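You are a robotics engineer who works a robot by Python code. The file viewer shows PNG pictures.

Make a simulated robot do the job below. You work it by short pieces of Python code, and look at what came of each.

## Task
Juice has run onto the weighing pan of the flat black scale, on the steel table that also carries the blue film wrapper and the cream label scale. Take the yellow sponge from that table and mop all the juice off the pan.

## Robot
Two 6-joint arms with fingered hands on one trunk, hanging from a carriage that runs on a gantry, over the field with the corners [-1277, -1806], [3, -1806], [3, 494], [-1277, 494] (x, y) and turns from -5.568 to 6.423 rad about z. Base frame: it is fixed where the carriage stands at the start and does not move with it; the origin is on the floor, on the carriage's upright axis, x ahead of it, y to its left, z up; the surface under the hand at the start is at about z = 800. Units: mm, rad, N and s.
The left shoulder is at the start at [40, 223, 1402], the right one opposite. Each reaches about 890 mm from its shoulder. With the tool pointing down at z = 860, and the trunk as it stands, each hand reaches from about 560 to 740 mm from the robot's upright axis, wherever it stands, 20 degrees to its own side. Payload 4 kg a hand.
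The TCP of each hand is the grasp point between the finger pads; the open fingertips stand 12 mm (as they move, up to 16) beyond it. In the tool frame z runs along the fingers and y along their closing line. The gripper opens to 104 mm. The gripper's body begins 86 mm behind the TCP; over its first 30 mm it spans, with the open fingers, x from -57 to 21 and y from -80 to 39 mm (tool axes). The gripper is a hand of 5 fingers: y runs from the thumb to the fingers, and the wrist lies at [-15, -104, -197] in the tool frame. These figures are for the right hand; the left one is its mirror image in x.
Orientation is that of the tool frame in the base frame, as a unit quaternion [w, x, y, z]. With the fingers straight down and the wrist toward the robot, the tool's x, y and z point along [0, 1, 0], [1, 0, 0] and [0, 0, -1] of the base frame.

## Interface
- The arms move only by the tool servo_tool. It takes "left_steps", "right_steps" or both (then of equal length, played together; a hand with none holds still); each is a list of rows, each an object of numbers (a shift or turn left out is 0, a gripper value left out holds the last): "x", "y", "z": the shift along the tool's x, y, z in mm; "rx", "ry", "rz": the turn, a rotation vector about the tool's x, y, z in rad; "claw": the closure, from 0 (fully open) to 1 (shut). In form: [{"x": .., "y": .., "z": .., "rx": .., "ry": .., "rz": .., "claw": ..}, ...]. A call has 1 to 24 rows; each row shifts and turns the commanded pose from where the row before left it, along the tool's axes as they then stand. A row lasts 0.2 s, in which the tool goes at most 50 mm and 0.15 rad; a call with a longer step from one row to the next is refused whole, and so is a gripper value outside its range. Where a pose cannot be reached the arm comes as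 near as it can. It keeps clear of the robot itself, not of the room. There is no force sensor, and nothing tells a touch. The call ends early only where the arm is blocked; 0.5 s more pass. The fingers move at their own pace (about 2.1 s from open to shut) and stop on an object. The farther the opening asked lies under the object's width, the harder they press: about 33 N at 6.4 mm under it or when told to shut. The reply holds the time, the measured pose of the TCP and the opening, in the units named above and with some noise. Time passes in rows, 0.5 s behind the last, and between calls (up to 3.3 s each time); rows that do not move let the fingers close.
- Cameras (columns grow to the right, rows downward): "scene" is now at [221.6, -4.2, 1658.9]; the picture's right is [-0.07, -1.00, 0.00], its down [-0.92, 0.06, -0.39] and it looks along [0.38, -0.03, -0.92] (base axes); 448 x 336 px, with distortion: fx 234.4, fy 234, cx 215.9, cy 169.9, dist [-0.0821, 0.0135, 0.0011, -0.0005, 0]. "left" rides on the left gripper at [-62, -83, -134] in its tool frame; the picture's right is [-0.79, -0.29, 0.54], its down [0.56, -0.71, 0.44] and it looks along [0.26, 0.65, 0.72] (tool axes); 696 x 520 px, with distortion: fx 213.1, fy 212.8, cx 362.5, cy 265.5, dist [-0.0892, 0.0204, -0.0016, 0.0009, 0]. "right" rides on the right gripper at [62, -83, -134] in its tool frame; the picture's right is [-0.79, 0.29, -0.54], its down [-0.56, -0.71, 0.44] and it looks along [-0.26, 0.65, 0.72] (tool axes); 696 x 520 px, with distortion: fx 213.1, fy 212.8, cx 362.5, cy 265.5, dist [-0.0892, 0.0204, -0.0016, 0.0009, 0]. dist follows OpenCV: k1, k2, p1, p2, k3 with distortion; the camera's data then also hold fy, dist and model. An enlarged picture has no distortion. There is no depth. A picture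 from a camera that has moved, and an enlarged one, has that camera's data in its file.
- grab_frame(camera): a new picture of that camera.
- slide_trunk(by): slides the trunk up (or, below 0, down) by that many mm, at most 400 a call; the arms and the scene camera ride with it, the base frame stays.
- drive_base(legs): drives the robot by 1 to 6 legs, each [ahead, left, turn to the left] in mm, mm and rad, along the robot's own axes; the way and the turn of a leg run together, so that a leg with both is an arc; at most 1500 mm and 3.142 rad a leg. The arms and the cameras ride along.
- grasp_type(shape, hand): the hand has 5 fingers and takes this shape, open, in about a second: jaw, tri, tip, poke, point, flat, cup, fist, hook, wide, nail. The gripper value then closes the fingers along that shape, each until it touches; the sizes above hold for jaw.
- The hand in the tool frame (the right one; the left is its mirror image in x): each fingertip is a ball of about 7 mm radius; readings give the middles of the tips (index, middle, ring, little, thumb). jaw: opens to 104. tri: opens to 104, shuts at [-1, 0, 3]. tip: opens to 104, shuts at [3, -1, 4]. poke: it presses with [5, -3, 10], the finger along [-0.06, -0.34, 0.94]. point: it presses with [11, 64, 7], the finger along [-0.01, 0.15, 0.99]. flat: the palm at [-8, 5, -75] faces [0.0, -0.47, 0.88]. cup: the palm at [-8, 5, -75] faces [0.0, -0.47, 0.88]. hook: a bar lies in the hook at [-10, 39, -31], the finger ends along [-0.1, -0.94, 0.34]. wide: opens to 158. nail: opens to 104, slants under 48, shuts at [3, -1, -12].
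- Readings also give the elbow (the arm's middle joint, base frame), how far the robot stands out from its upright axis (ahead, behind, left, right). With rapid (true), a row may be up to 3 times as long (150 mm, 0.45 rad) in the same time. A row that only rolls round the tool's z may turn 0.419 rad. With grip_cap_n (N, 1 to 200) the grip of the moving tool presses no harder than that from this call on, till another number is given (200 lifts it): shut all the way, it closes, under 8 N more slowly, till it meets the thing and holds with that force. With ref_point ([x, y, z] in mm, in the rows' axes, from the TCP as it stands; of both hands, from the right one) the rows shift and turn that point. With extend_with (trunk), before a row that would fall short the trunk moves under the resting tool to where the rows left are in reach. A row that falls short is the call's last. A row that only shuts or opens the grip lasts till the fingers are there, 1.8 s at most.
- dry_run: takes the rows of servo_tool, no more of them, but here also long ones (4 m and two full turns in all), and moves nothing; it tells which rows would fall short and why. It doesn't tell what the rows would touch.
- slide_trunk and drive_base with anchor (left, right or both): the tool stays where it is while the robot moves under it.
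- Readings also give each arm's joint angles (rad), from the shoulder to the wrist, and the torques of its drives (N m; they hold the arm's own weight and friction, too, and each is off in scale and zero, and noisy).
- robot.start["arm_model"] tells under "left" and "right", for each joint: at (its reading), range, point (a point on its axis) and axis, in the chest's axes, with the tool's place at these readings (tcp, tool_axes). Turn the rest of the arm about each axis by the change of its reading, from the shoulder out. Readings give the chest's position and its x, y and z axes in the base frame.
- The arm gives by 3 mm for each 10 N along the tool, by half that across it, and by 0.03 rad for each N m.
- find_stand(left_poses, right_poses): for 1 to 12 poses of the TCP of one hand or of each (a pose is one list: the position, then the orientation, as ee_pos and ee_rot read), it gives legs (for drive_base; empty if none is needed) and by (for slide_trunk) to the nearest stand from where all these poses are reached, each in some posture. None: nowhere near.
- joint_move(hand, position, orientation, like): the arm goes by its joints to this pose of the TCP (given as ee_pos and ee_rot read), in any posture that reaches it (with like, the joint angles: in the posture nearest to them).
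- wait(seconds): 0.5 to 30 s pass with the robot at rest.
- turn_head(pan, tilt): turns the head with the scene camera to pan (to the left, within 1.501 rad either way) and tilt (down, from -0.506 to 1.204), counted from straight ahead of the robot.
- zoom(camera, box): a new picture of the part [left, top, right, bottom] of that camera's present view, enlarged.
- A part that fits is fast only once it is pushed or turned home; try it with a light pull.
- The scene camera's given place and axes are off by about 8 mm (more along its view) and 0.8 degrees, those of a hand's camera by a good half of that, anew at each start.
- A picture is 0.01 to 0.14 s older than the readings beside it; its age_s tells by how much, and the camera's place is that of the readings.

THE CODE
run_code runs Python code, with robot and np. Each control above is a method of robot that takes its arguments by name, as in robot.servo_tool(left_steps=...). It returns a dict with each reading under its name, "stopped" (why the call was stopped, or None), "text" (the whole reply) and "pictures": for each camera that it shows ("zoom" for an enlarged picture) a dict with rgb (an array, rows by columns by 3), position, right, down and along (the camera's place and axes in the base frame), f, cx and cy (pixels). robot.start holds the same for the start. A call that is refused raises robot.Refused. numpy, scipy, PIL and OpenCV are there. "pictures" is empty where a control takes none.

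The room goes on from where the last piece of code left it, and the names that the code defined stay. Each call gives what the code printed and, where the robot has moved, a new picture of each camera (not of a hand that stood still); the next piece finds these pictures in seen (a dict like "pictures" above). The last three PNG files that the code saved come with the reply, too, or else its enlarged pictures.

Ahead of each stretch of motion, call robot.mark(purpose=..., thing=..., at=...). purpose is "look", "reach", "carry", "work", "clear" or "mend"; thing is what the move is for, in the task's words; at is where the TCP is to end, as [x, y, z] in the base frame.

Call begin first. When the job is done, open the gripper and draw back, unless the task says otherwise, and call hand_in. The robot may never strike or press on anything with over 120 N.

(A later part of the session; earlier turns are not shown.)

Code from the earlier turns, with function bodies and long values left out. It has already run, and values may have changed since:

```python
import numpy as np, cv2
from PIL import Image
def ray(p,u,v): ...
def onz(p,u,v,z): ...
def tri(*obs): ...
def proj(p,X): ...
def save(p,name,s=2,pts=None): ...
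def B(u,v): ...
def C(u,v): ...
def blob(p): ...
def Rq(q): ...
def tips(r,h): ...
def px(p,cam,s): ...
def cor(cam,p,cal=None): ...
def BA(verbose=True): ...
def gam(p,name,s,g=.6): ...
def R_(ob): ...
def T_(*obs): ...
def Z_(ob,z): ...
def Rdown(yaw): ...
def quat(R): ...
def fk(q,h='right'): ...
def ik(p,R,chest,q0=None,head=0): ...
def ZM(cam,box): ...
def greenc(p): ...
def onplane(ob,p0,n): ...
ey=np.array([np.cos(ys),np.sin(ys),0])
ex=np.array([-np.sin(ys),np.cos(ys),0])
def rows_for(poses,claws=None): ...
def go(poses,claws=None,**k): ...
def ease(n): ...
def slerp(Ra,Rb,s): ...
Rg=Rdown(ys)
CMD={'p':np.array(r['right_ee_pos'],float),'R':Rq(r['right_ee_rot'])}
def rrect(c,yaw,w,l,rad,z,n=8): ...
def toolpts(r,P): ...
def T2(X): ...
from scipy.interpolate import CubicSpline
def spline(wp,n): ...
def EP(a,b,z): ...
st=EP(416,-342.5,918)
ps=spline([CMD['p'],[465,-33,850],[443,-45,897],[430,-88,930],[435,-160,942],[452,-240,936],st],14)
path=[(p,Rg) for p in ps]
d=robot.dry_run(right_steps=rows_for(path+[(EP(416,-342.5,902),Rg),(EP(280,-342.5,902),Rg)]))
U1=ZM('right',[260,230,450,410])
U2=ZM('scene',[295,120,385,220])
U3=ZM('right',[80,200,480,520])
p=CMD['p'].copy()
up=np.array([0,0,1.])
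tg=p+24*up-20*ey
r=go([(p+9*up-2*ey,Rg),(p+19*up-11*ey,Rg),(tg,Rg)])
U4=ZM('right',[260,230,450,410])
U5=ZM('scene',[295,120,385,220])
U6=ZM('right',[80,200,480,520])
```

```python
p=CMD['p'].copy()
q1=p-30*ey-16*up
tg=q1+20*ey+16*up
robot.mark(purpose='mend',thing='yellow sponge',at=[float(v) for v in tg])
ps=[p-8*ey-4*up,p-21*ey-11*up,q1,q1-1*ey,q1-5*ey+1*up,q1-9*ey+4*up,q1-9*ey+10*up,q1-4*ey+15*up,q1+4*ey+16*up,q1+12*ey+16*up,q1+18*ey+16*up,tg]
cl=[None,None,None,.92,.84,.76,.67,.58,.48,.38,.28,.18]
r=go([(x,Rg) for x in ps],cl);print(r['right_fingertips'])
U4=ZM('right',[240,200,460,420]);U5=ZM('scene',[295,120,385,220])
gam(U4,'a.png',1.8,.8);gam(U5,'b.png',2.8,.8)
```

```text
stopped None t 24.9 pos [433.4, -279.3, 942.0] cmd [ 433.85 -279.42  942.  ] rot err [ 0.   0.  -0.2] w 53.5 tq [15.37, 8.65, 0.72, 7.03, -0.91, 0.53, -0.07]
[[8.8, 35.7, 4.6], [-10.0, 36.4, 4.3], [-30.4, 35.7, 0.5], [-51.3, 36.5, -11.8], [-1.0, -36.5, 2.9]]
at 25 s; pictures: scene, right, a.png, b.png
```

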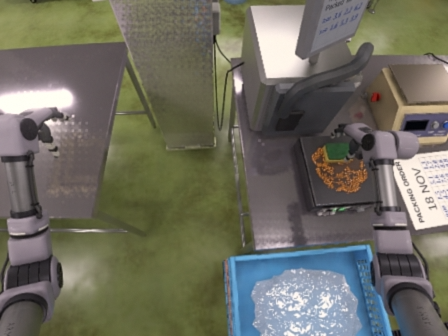

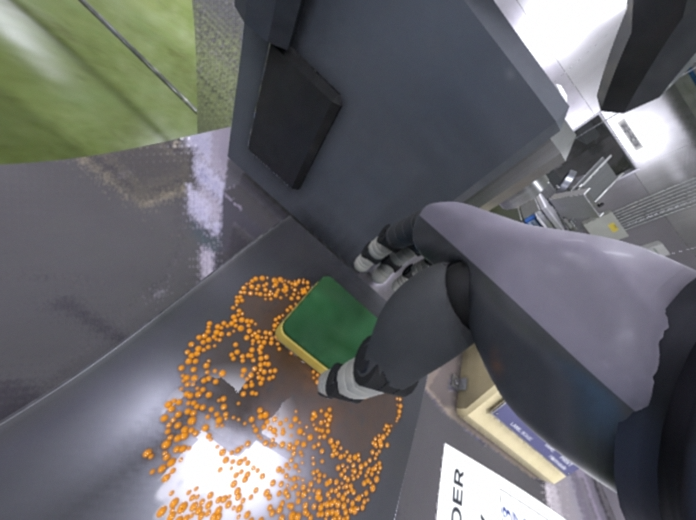

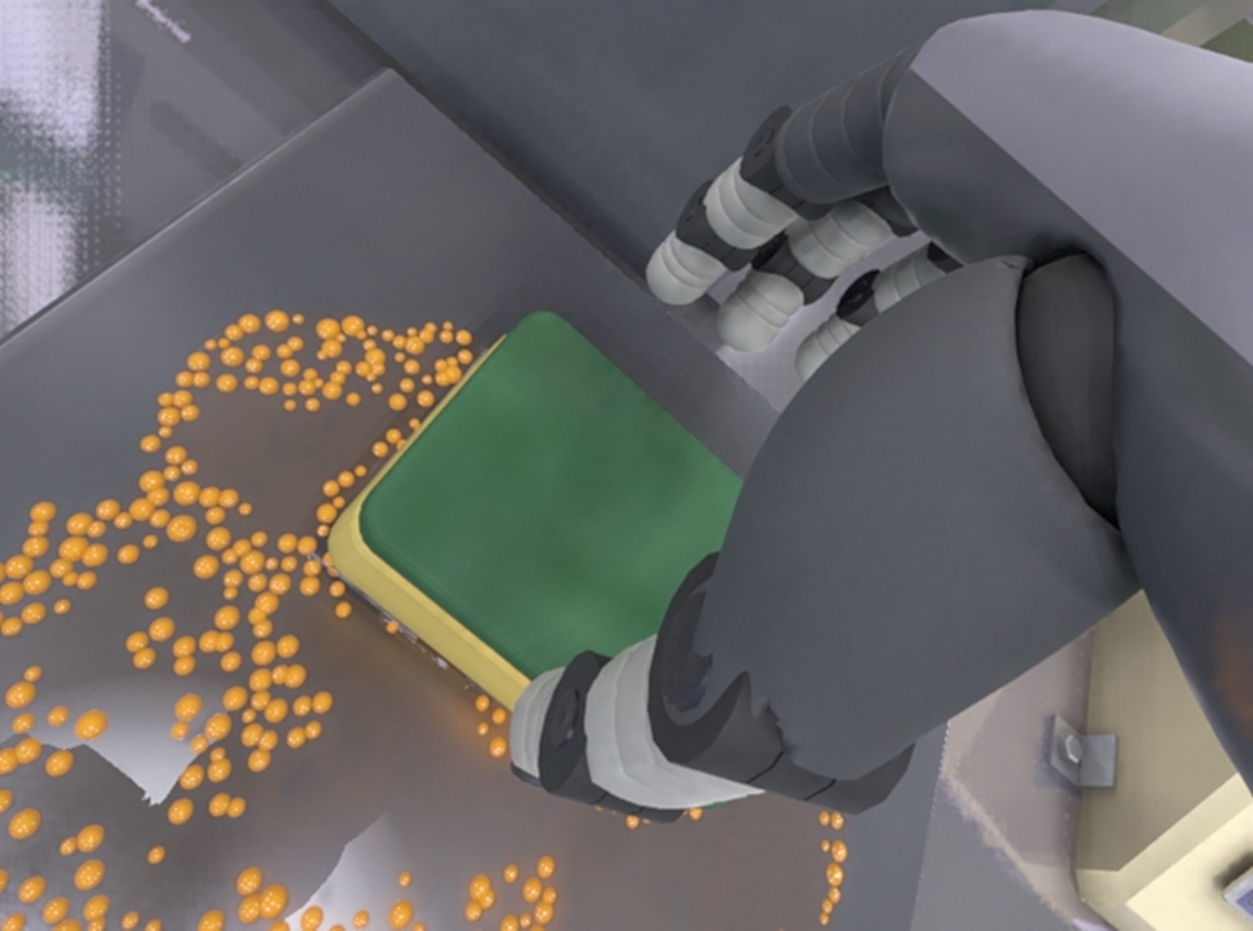

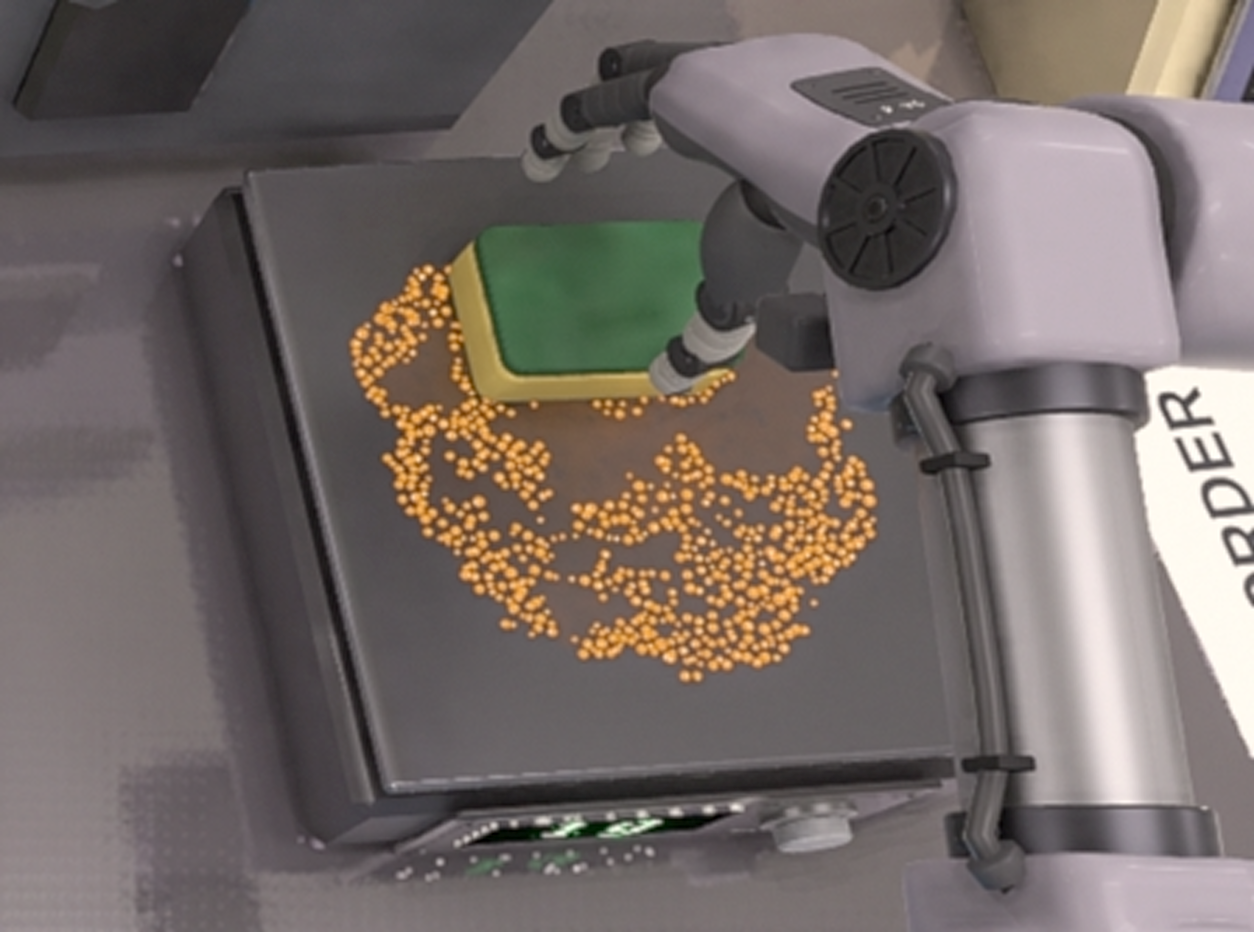

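```python
S5=dict(seen);r5=r
U6=ZM('scene',[305,190,365,225]);U5=ZM('scene',[295,120,385,220]);U4=ZM('right',[240,200,460,420])
def topview(p,cam,z=882,box=(230,530,-440,-150),s=3):
    q=cor(cam,p);xs=np.arange(box[1],box[0],-1/s);yy=np.arange(box[3],box[2],-1/s)
    X,Y=np.meshgrid(xs,yy,indexing='ij');P=np.stack([X.ravel(),Y.ravel(),np.full(X.size,z)],1)
    c=(P-q['position'])@np.stack([q['right'],q['down'],q['along']],1)
    x,y=c[:,0]/c[:,2],c[:,1]/c[:,2]
    if q.get('dist') is not None:
        k1,k2,p1,p2,k3=q['dist'];r2=x*x+y*y;f=1+k1*r2+k2*r2*r2+k3*r2**3
        x,y=x*f+2*p1*x*y+p2*(r2+2*x*x),y*f+p1*(r2+2*y*y)+2*p2*x*y
    u=q['f']*x+q['cx'];v=q.get('fy',q['f'])*y+q['cy'];u[c[:,2]<=0]=-9
    im=cv2.remap(np.ascontiguousarray(q['rgb']),u.reshape(X.shape).astype(np.float32),v.reshape(X.shape).astype(np.float32),cv2.INTER_CUBIC)
    for gx in range(int(np.ceil(box[0]/50))*50,box[1],50):
        j=int((box[1]-gx)*s);cv2.line(im,(0,j),(14,j),(0,255,255),1);cv2.putText(im,str(gx),(16,j+4),0,.45,(0,255,255),1)
    for gy in range(int(np.ceil(box[2]/50))*50,box[3],50):
        j=int((box[3]-gy)*s);cv2.line(im,(j,0),(j,14),(0,255,255),1);cv2.putText(im,str(gy),(j-18,28),0,.45,(0,255,255),1)
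    return im
Image.fromarray(topview(U5,'scene')).save('a.png')
Image.fromarray(np.hstack([topview(U5,'scene',914,(380,490,-350,-220),5),topview(U4,'right',914,(380,490,-350,-220),5)])).save('b.png')
gam(U6,'c.png',2,1)
for z in(910,914,918):
  for c,p in(('scene',U5),('right',U4)):
    q=cor(c,p);P=np.array([onz(q,u,v,z)[:2] for u,v in greenc(p)],np.float32);print(z,c,np.round(np.hstack(cv2.minAreaRect(P)),1),P.min(0),P.max(0))
```

```text
910 scene [ 433.2 -290.2   90.7   63.6   88.5] [ 401.38 -336.29] [ 465.53 -244.28]
910 right [ 431.3 -277.9   69.    66.3   88.7] [ 397.92 -312.71] [ 465.11 -243.06]
914 scene [ 431.3 -287.7   90.2   63.2   88.5] [ 399.68 -333.52] [ 463.49 -242.  ]
914 right [ 429.3 -276.8   67.3   64.7   88.7] [ 396.71 -310.74] [ 462.26 -242.8 ]
918 scene [ 429.4 -285.1   89.7   62.9   88.5] [ 397.99 -330.74] [ 461.45 -239.72]
918 right [ 427.3 -275.7   65.6   63.1   88.7] [ 395.5  -308.78] [ 459.4  -242.55]
at 25 s; pictures: a.png, b.png, c.png
```

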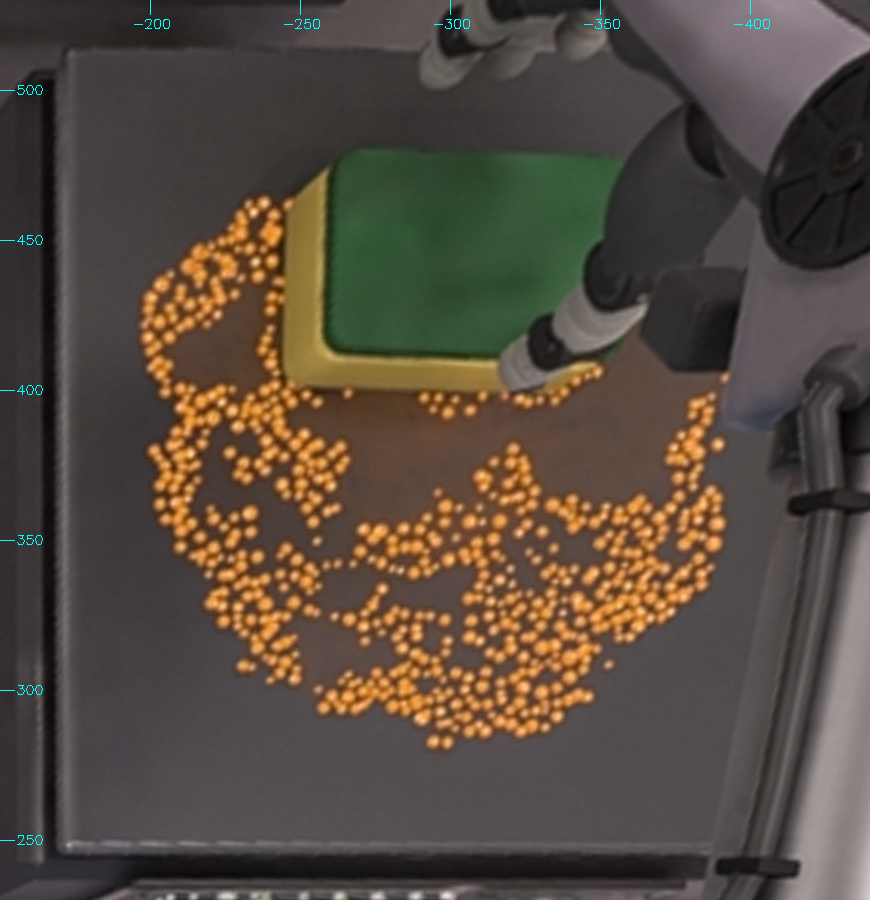

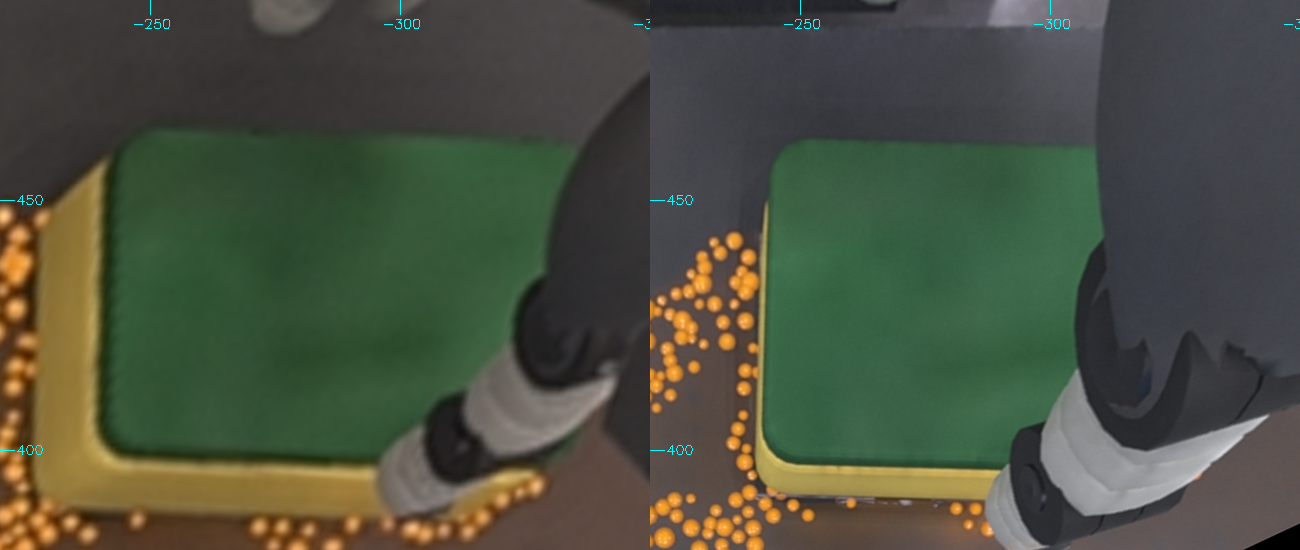

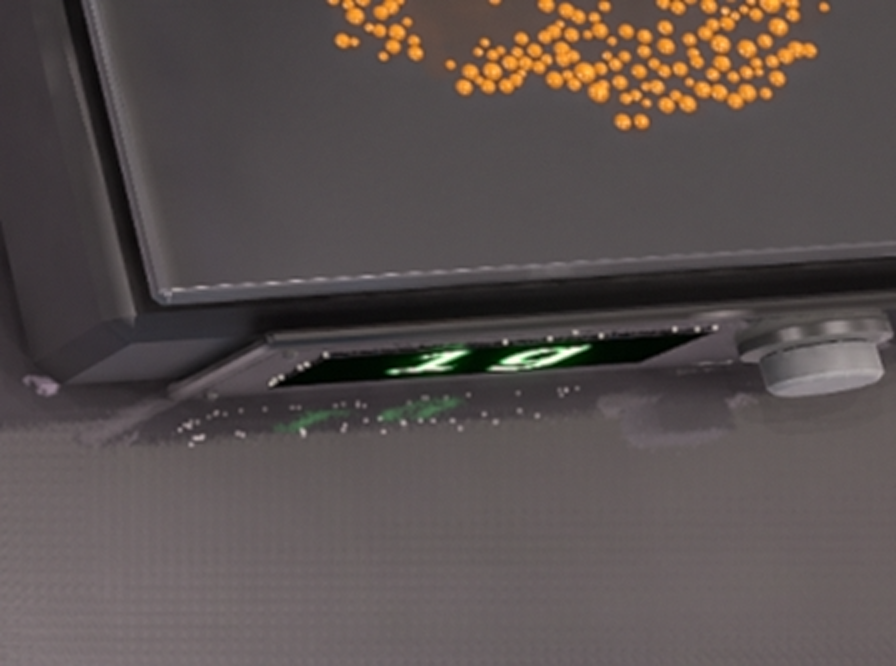

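```python
yw=np.radians(-1.4);Rw=Rdown(yw)
G2=np.array([430.3,-284,903.])
robot.mark(purpose='mend',thing='yellow sponge',at=[float(v) for v in G2])
p=CMD['p'].copy()
ps=[([432,-281.5,937],slerp(Rg,Rw,.45)),([430.8,-283.3,926],slerp(Rg,Rw,.9)),([430.3,-284,914],Rw),([430.3,-284,906],Rw),(G2,Rw),(G2,Rw),(G2,Rw),(G2,Rw),(G2,Rw)]
cl=[None,None,None,None,.24,.33,.42,.50,.50]
r=go(ps,cl);print(r['right_fingertips'])
U4=ZM('right',[240,200,460,420]);U5=ZM('scene',[295,120,385,220])
gam(U4,'a.png',1.8,.8);gam(U5,'b.png',2.8,.8)
```

```text
stopped None t 29.0 pos [429.3, -284.5, 904.5] cmd [ 430.3 -284.   903. ] rot err [ 0.08  0.08 -0.22] w 39.6 tq [14.81, 7.26, 0.93, 6.2, -1.03, 0.3, -0.18]
[[8.3, 27.8, 4.4], [-10.0, 27.3, 4.7], [-27.4, 24.6, 0.8], [-48.0, 22.5, -12.4], [0.9, -29.9, 4.2]]
at 30 s; pictures: scene, right, a.png, b.png
```

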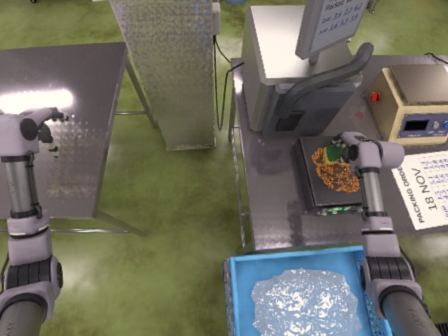

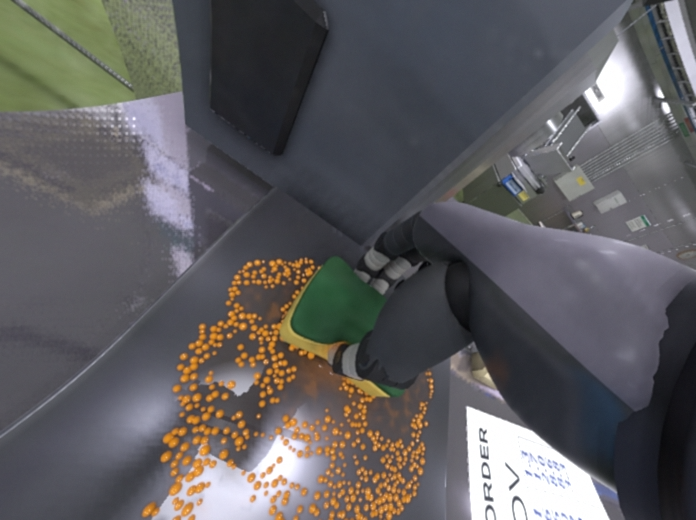

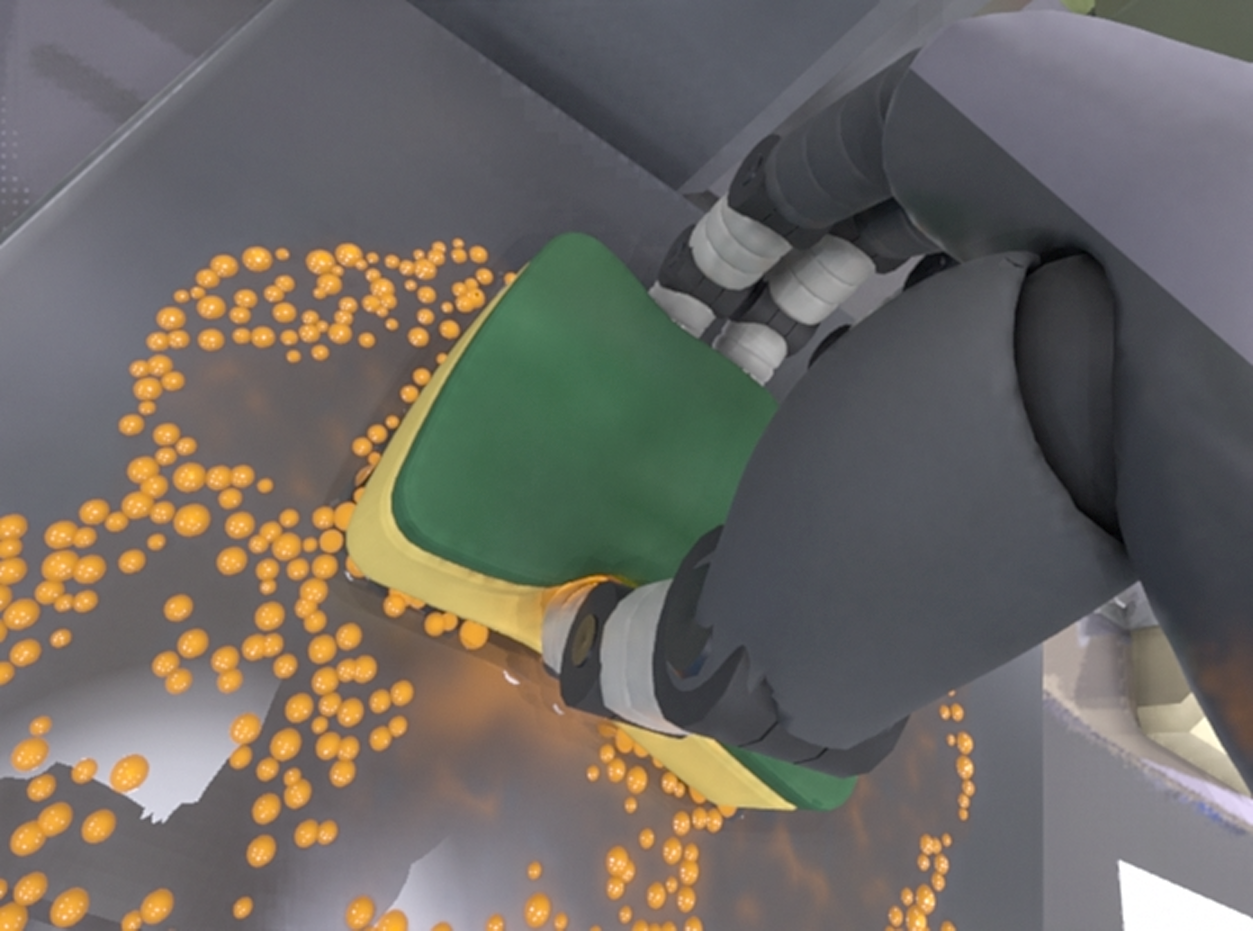

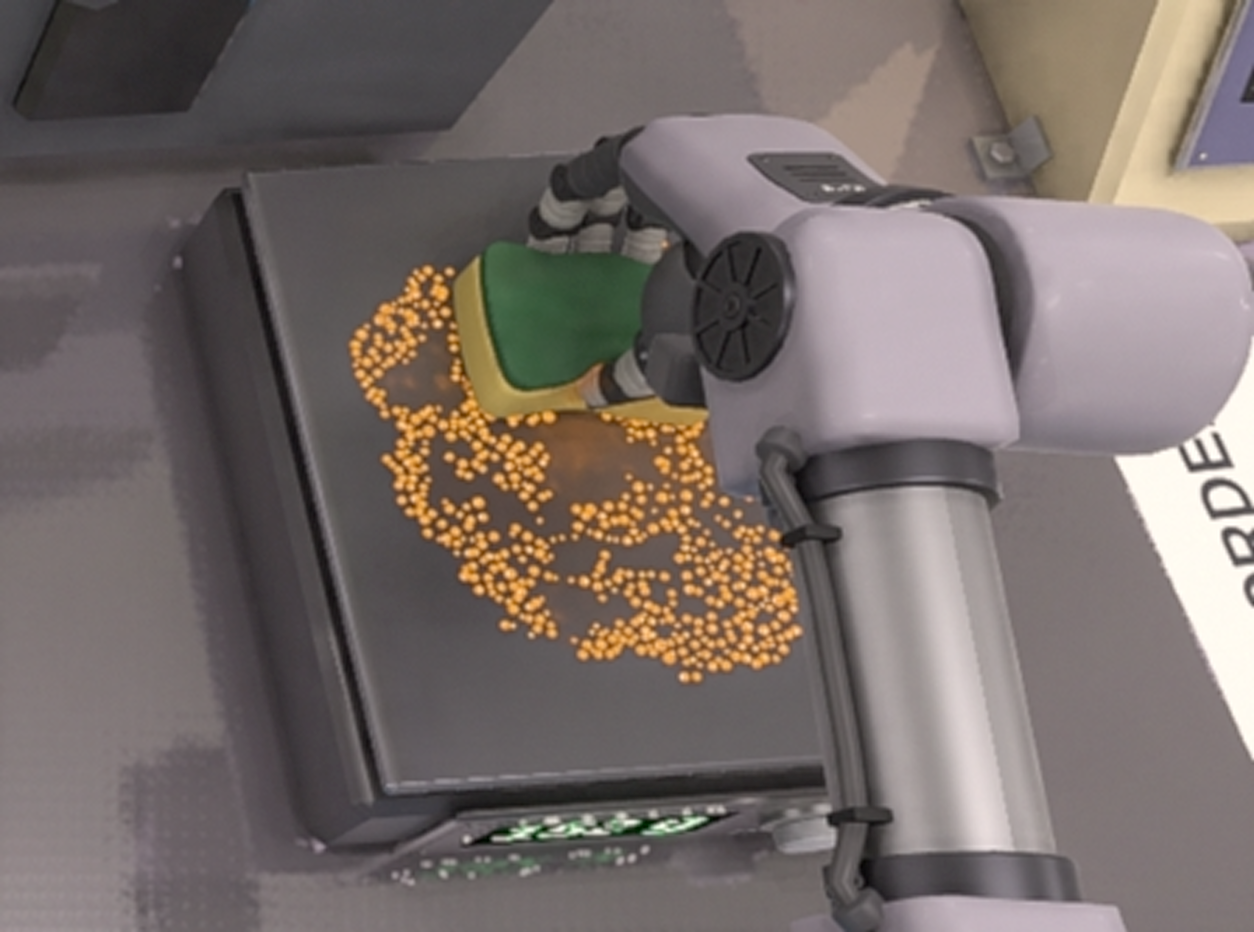

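```python
def disp(name='c.png'):
    p=ZM('scene',[315,198,355,222]);q=cor('scene',p)
    # rectify the front panel (plane x=const)
    yy=np.arange(-200,-330,-.2);zz=np.arange(865,805,-.2)
    Z,Y=np.meshgrid(zz,yy,indexing='ij');P=np.stack([np.full(Y.size,240.),Y.ravel(),Z.ravel()],1)
    c=(P-q['position'])@np.stack([q['right'],q['down'],q['along']],1)
    u=q['f']*c[:,0]/c[:,2]+q['cx'];v=q['f']*c[:,1]/c[:,2]+q['cy']
    im=cv2.remap(np.ascontiguousarray(p['rgb']),u.reshape(Y.shape).astype(np.float32),v.reshape(Y.shape).astype(np.float32),cv2.INTER_CUBIC)
    Image.fromarray(im).save(name)
U7=ZM('right',[240,200,460,420]);save(cor('right',U7),'a.png',1.8,tips(r,'right'))
print(np.abs(U7['rgb'].astype(int)-U4['rgb']).mean())
U8=ZM('right',[290,320,410,410]);gam(U8,'b.png',1.6,1)
disp()
```

```text
3.2895221473724776
at 30 s; pictures: a.png, b.png, c.png
```

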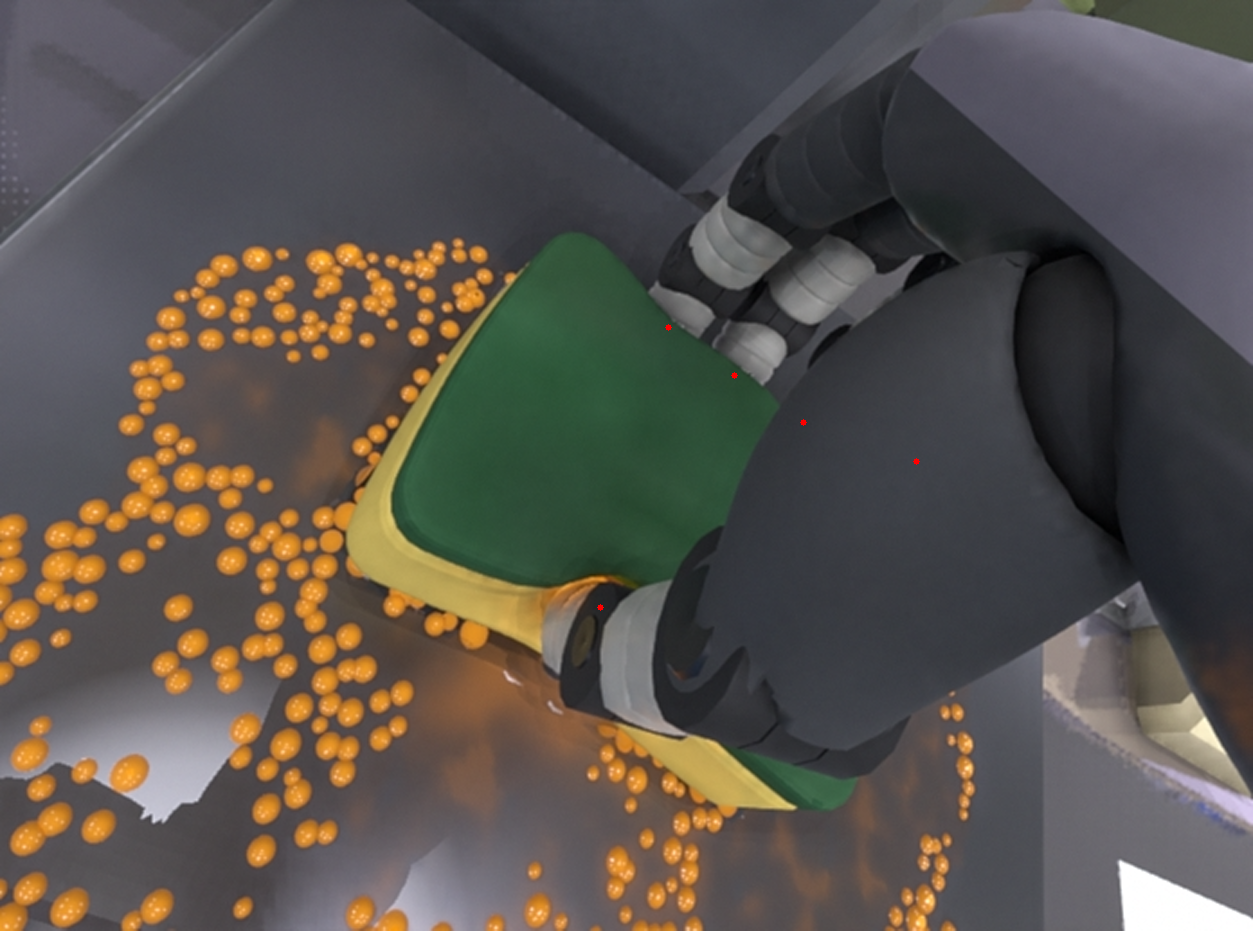

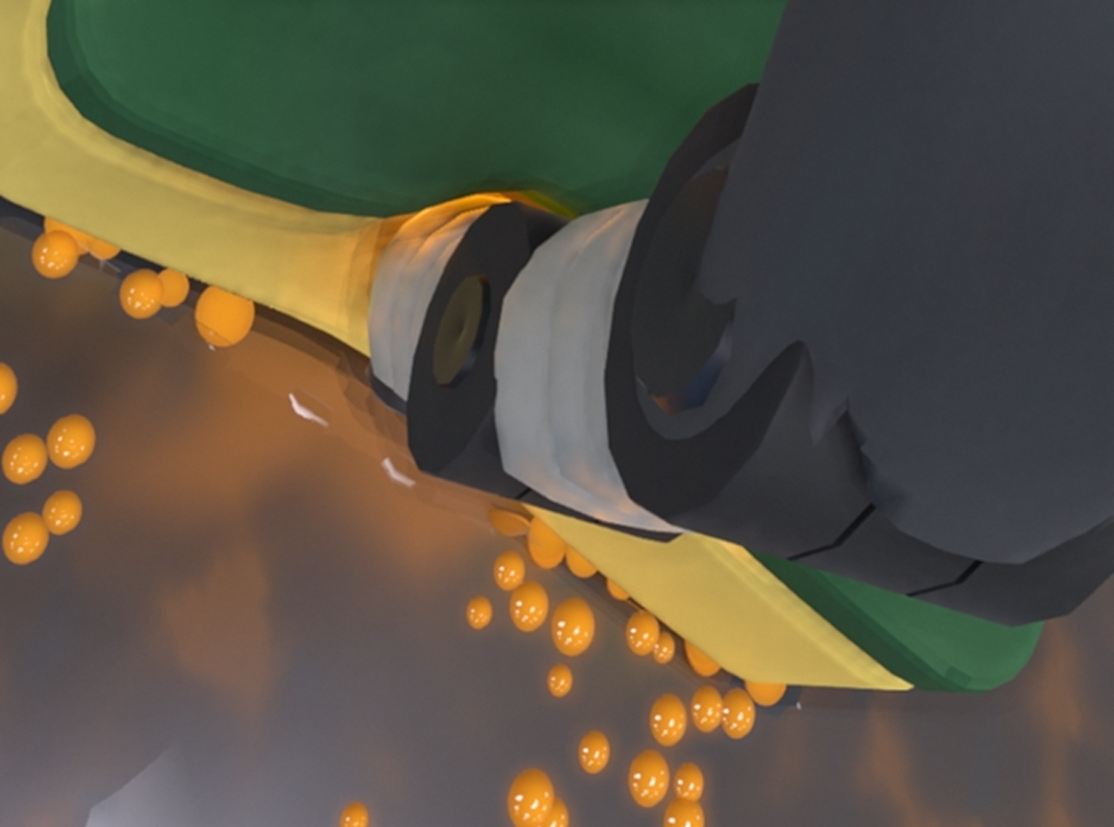

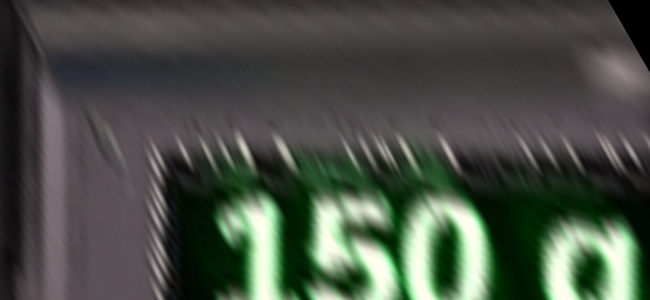

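```python
def disp_im():
    p=ZM('scene',[315,198,355,222]);q=cor('scene',p)
    yy=np.arange(-215,-365,-.4);zz=np.arange(850,790,-.6)
    Z,Y=np.meshgrid(zz,yy,indexing='ij');P=np.stack([np.full(Y.size,240.),Y.ravel(),Z.ravel()],1)
    c=(P-q['position'])@np.stack([q['right'],q['down'],q['along']],1)
    u=q['f']*c[:,0]/c[:,2]+q['cx'];v=q['f']*c[:,1]/c[:,2]+q['cy']
    return cv2.remap(np.ascontiguousarray(p['rgb']),u.reshape(Y.shape).astype(np.float32),v.reshape(Y.shape).astype(np.float32),cv2.INTER_CUBIC)
def look():
    global LS,LR
    LS=ZM('scene',[295,125,385,215]);LR=ZM('right',[200,180,500,450]);d=disp_im()
    t=topview(LS,'scene');t[-d.shape[0]:,:d.shape[1]]=d
    Image.fromarray(t).save('a.png');gam(LR,'b.png',1.7,.85)
zw=900.5
robot.mark(purpose='work',thing='juice on the weighing pan',at=[355,-284,zw])
xs=[430,427,421,413,405,397,389,381,373,365,359,355]
zs=[901.5]+[zw]*11
r=go([([x,-284,z],Rw) for x,z in zip(xs,zs)],grip_cap_n=10);print(r['right_fingertips'])
look()
```

```text
stopped None t 32.4 pos [353.8, -283.1, 902.3] cmd [ 355.  -284.   900.5] rot err [ 0.08 -0.24 -0.14] w 41.3 tq [9.34, 9.29, 0.82, 5.46, -0.81, 0.1, -0.14]
[[8.1, 29.1, 4.6], [-10.0, 27.3, 4.7], [-27.4, 24.6, 0.8], [-48.0, 22.5, -12.4], [1.1, -31.0, 2.6]]
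at 33 s; pictures: scene, right, a.png, b.png
```

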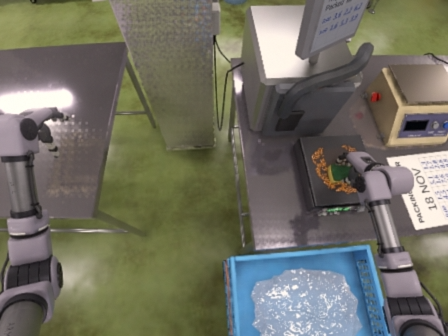

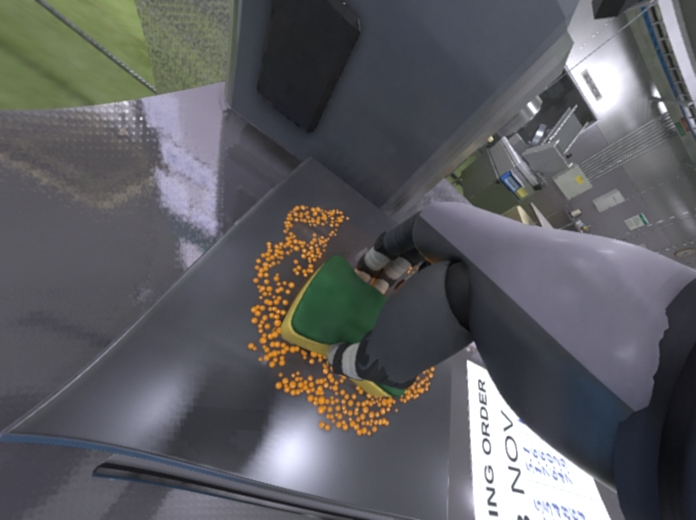

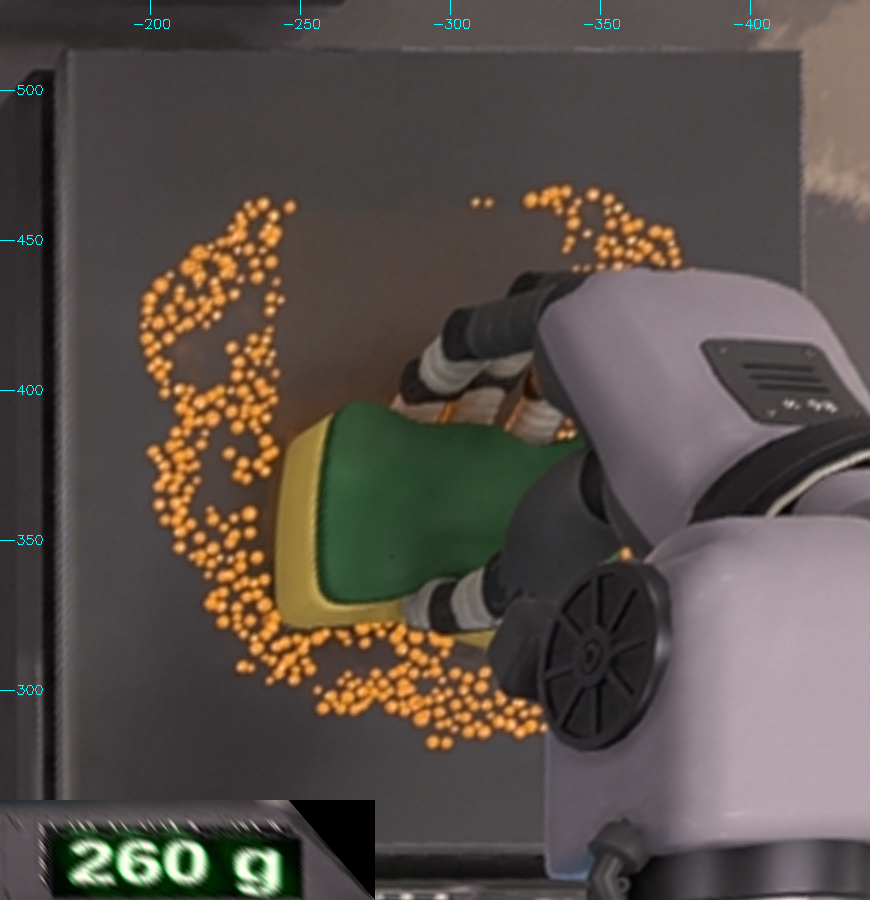

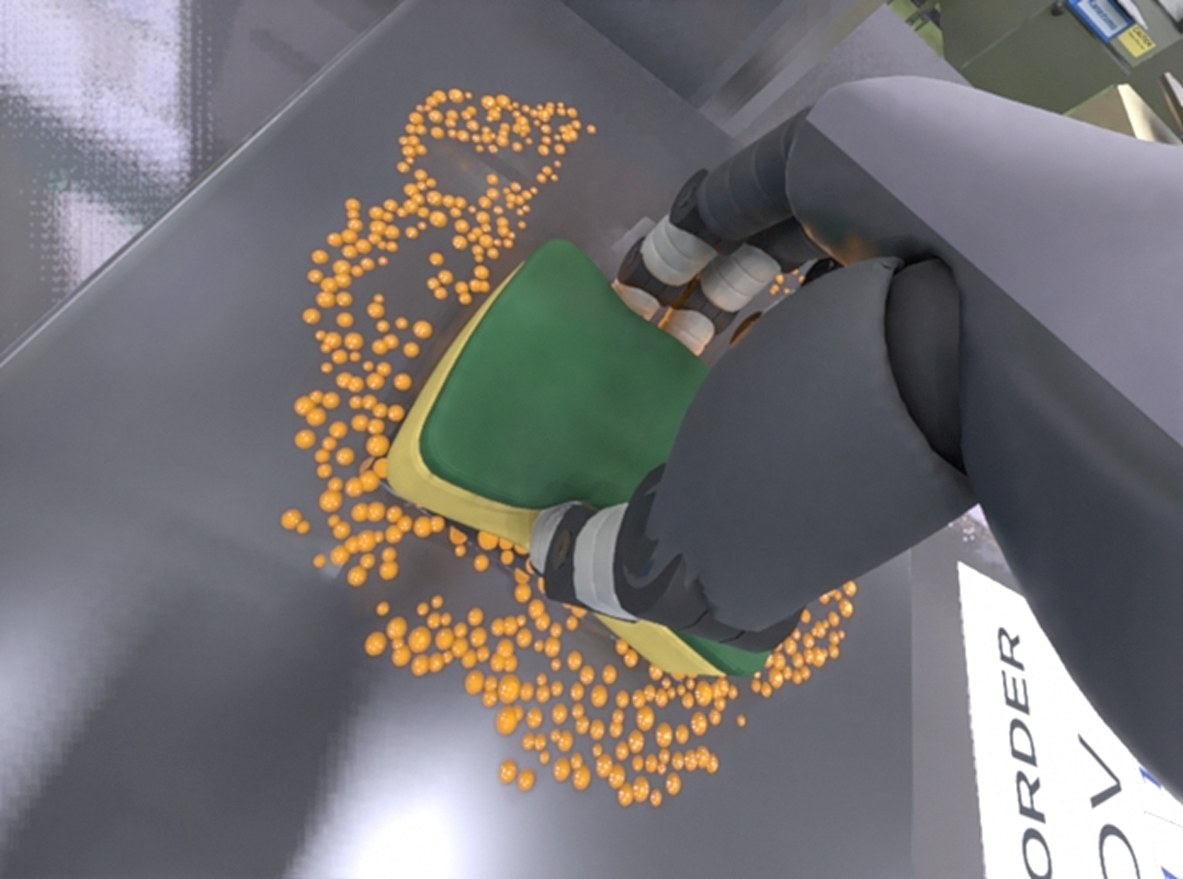

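```python
def polypath(wp,step,rad=18):
    wp=[np.array(w,float) for w in wp];P=[wp[0]]
    for a,b,c in zip(wp,wp[1:],wp[2:]):
        r1=min(rad,np.linalg.norm(b-a)/2);r2=min(rad,np.linalg.norm(c-b)/2)
        u=b-(b-a)/np.linalg.norm(b-a)*r1;v=b+(c-b)/np.linalg.norm(c-b)*r2
        P+=[(1-t)**2*u+2*t*(1-t)*b+t*t*v for t in np.linspace(0,1,9)]
    P.append(wp[-1]);P=np.array(P);s=np.r_[0,np.cumsum(np.linalg.norm(np.diff(P,axis=0),axis=1)+1e-9)]
    n=int(np.ceil(s[-1]/step))+1;w=np.ones(n);w[0]=w[-1]=.5;t=np.cumsum(w)/w.sum()*s[-1]
    return np.stack([np.interp(t,s,P[:,i]) for i in range(3)],1)
ps=polypath([CMD['p'],[288,-284,zw],[288,-228,zw],[452,-228,zw]],12.2);print(len(ps))
path=[(p,Rw) for p in ps]
d=robot.dry_run(right_steps=rows_for([([288,-284,zw],Rw),([288,-228,zw],Rw),([455,-228,zw],Rw),([455,-355,zw],Rw),([290,-355,zw],Rw)]));print(d['text'])
if 'every row is in reach' in d['text']:
    robot.mark(purpose='work',thing='juice on the weighing pan',at=[452,-228,zw])
    r=go(path,grip_cap_n=7);print(r['right_fingertips']);look()
```

```text
24
every row is in reach
right fingertips at the last pose, as now bent (base frame): [[319.0, -347.0, 896.0], [317.0, -365.0, 897.0], [314.0, -383.0, 901.0], [311.0, -403.0, 913.0], [258.0, -353.0, 898.0]]
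stopped None t 38.0 pos [451.6, -227.5, 901.0] cmd [ 452.  -228.   900.5] rot err [ 0.16  0.16 -0.06] w 41.5 tq [15.02, 4.93, 0.6, 6.49, -0.98, 0.54, -0.13]
[[8.1, 29.1, 4.6], [-10.0, 27.3, 4.7], [-27.9, 23.2, -0.2], [-48.0, 22.5, -12.4], [-0.4, -31.7, 2.5]]
at 38 s; pictures: scene, right, a.png, b.png
```

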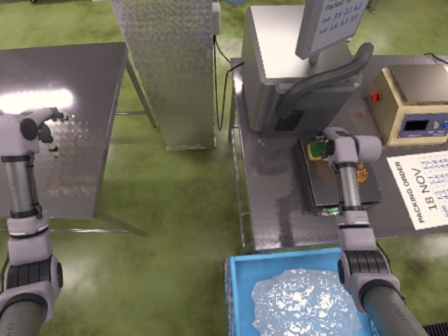

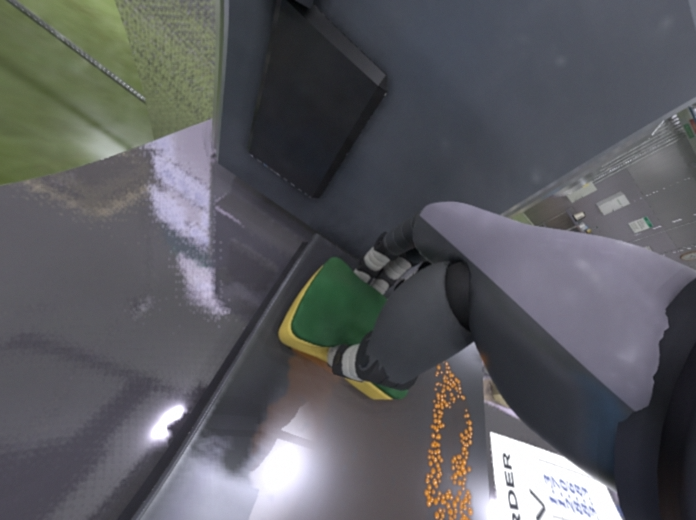

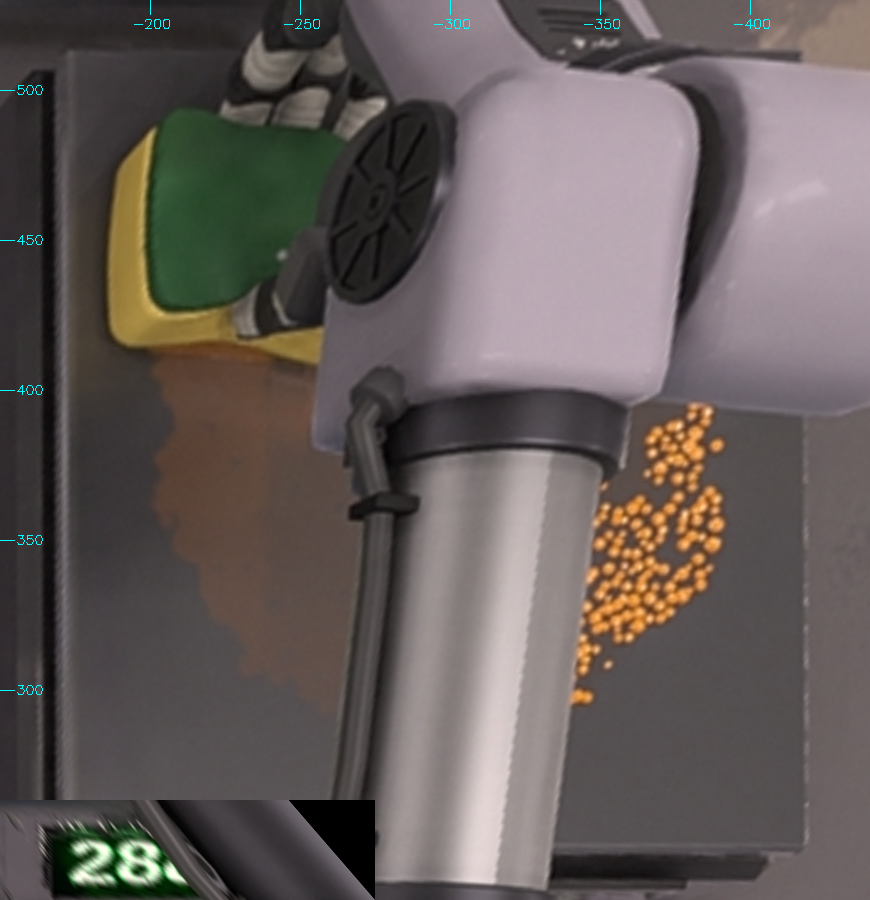

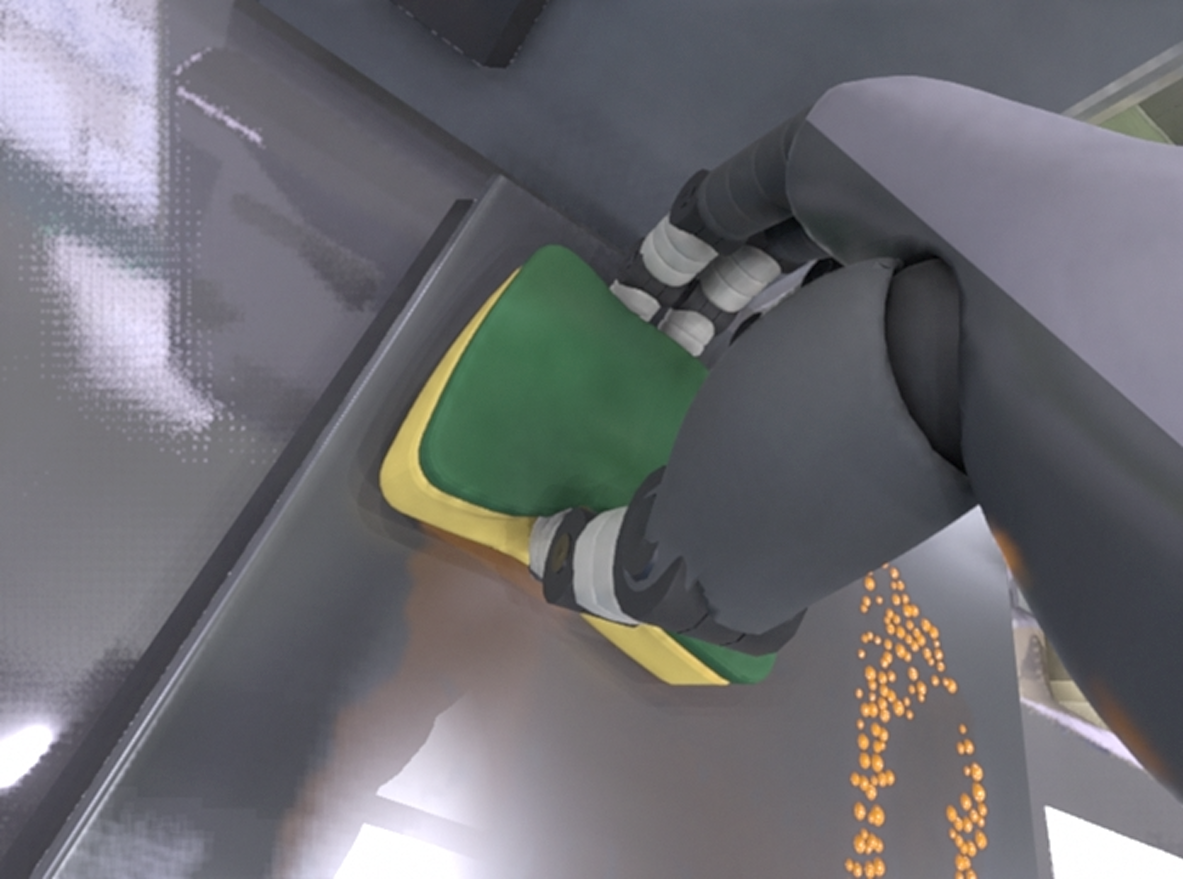

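```python
zw=899.
robot.mark(purpose='work',thing='juice on the weighing pan',at=[300,-354,zw])
ps=polypath([CMD['p'],[456,-245,zw],[456,-354,zw],[300,-354,zw]],12.2);print(len(ps))
r=go([(p,Rw) for p in ps]);print(r['right_fingertips']);look()
```

```text
24
stopped None t 43.1 pos [301.0, -354.0, 899.9] cmd [ 300. -354.  899.] rot err [-0.16 -0.16 -0.06] w 41.9 tq [6.28, 11.99, 0.51, 3.35, -0.72, -0.24, -0.14]
[[8.1, 29.1, 4.6], [-10.0, 27.3, 4.7], [-27.9, 23.2, -0.2], [-48.0, 22.5, -12.4], [0.4, -30.8, 2.8]]
at 43 s; pictures: scene, right, a.png, b.png
```

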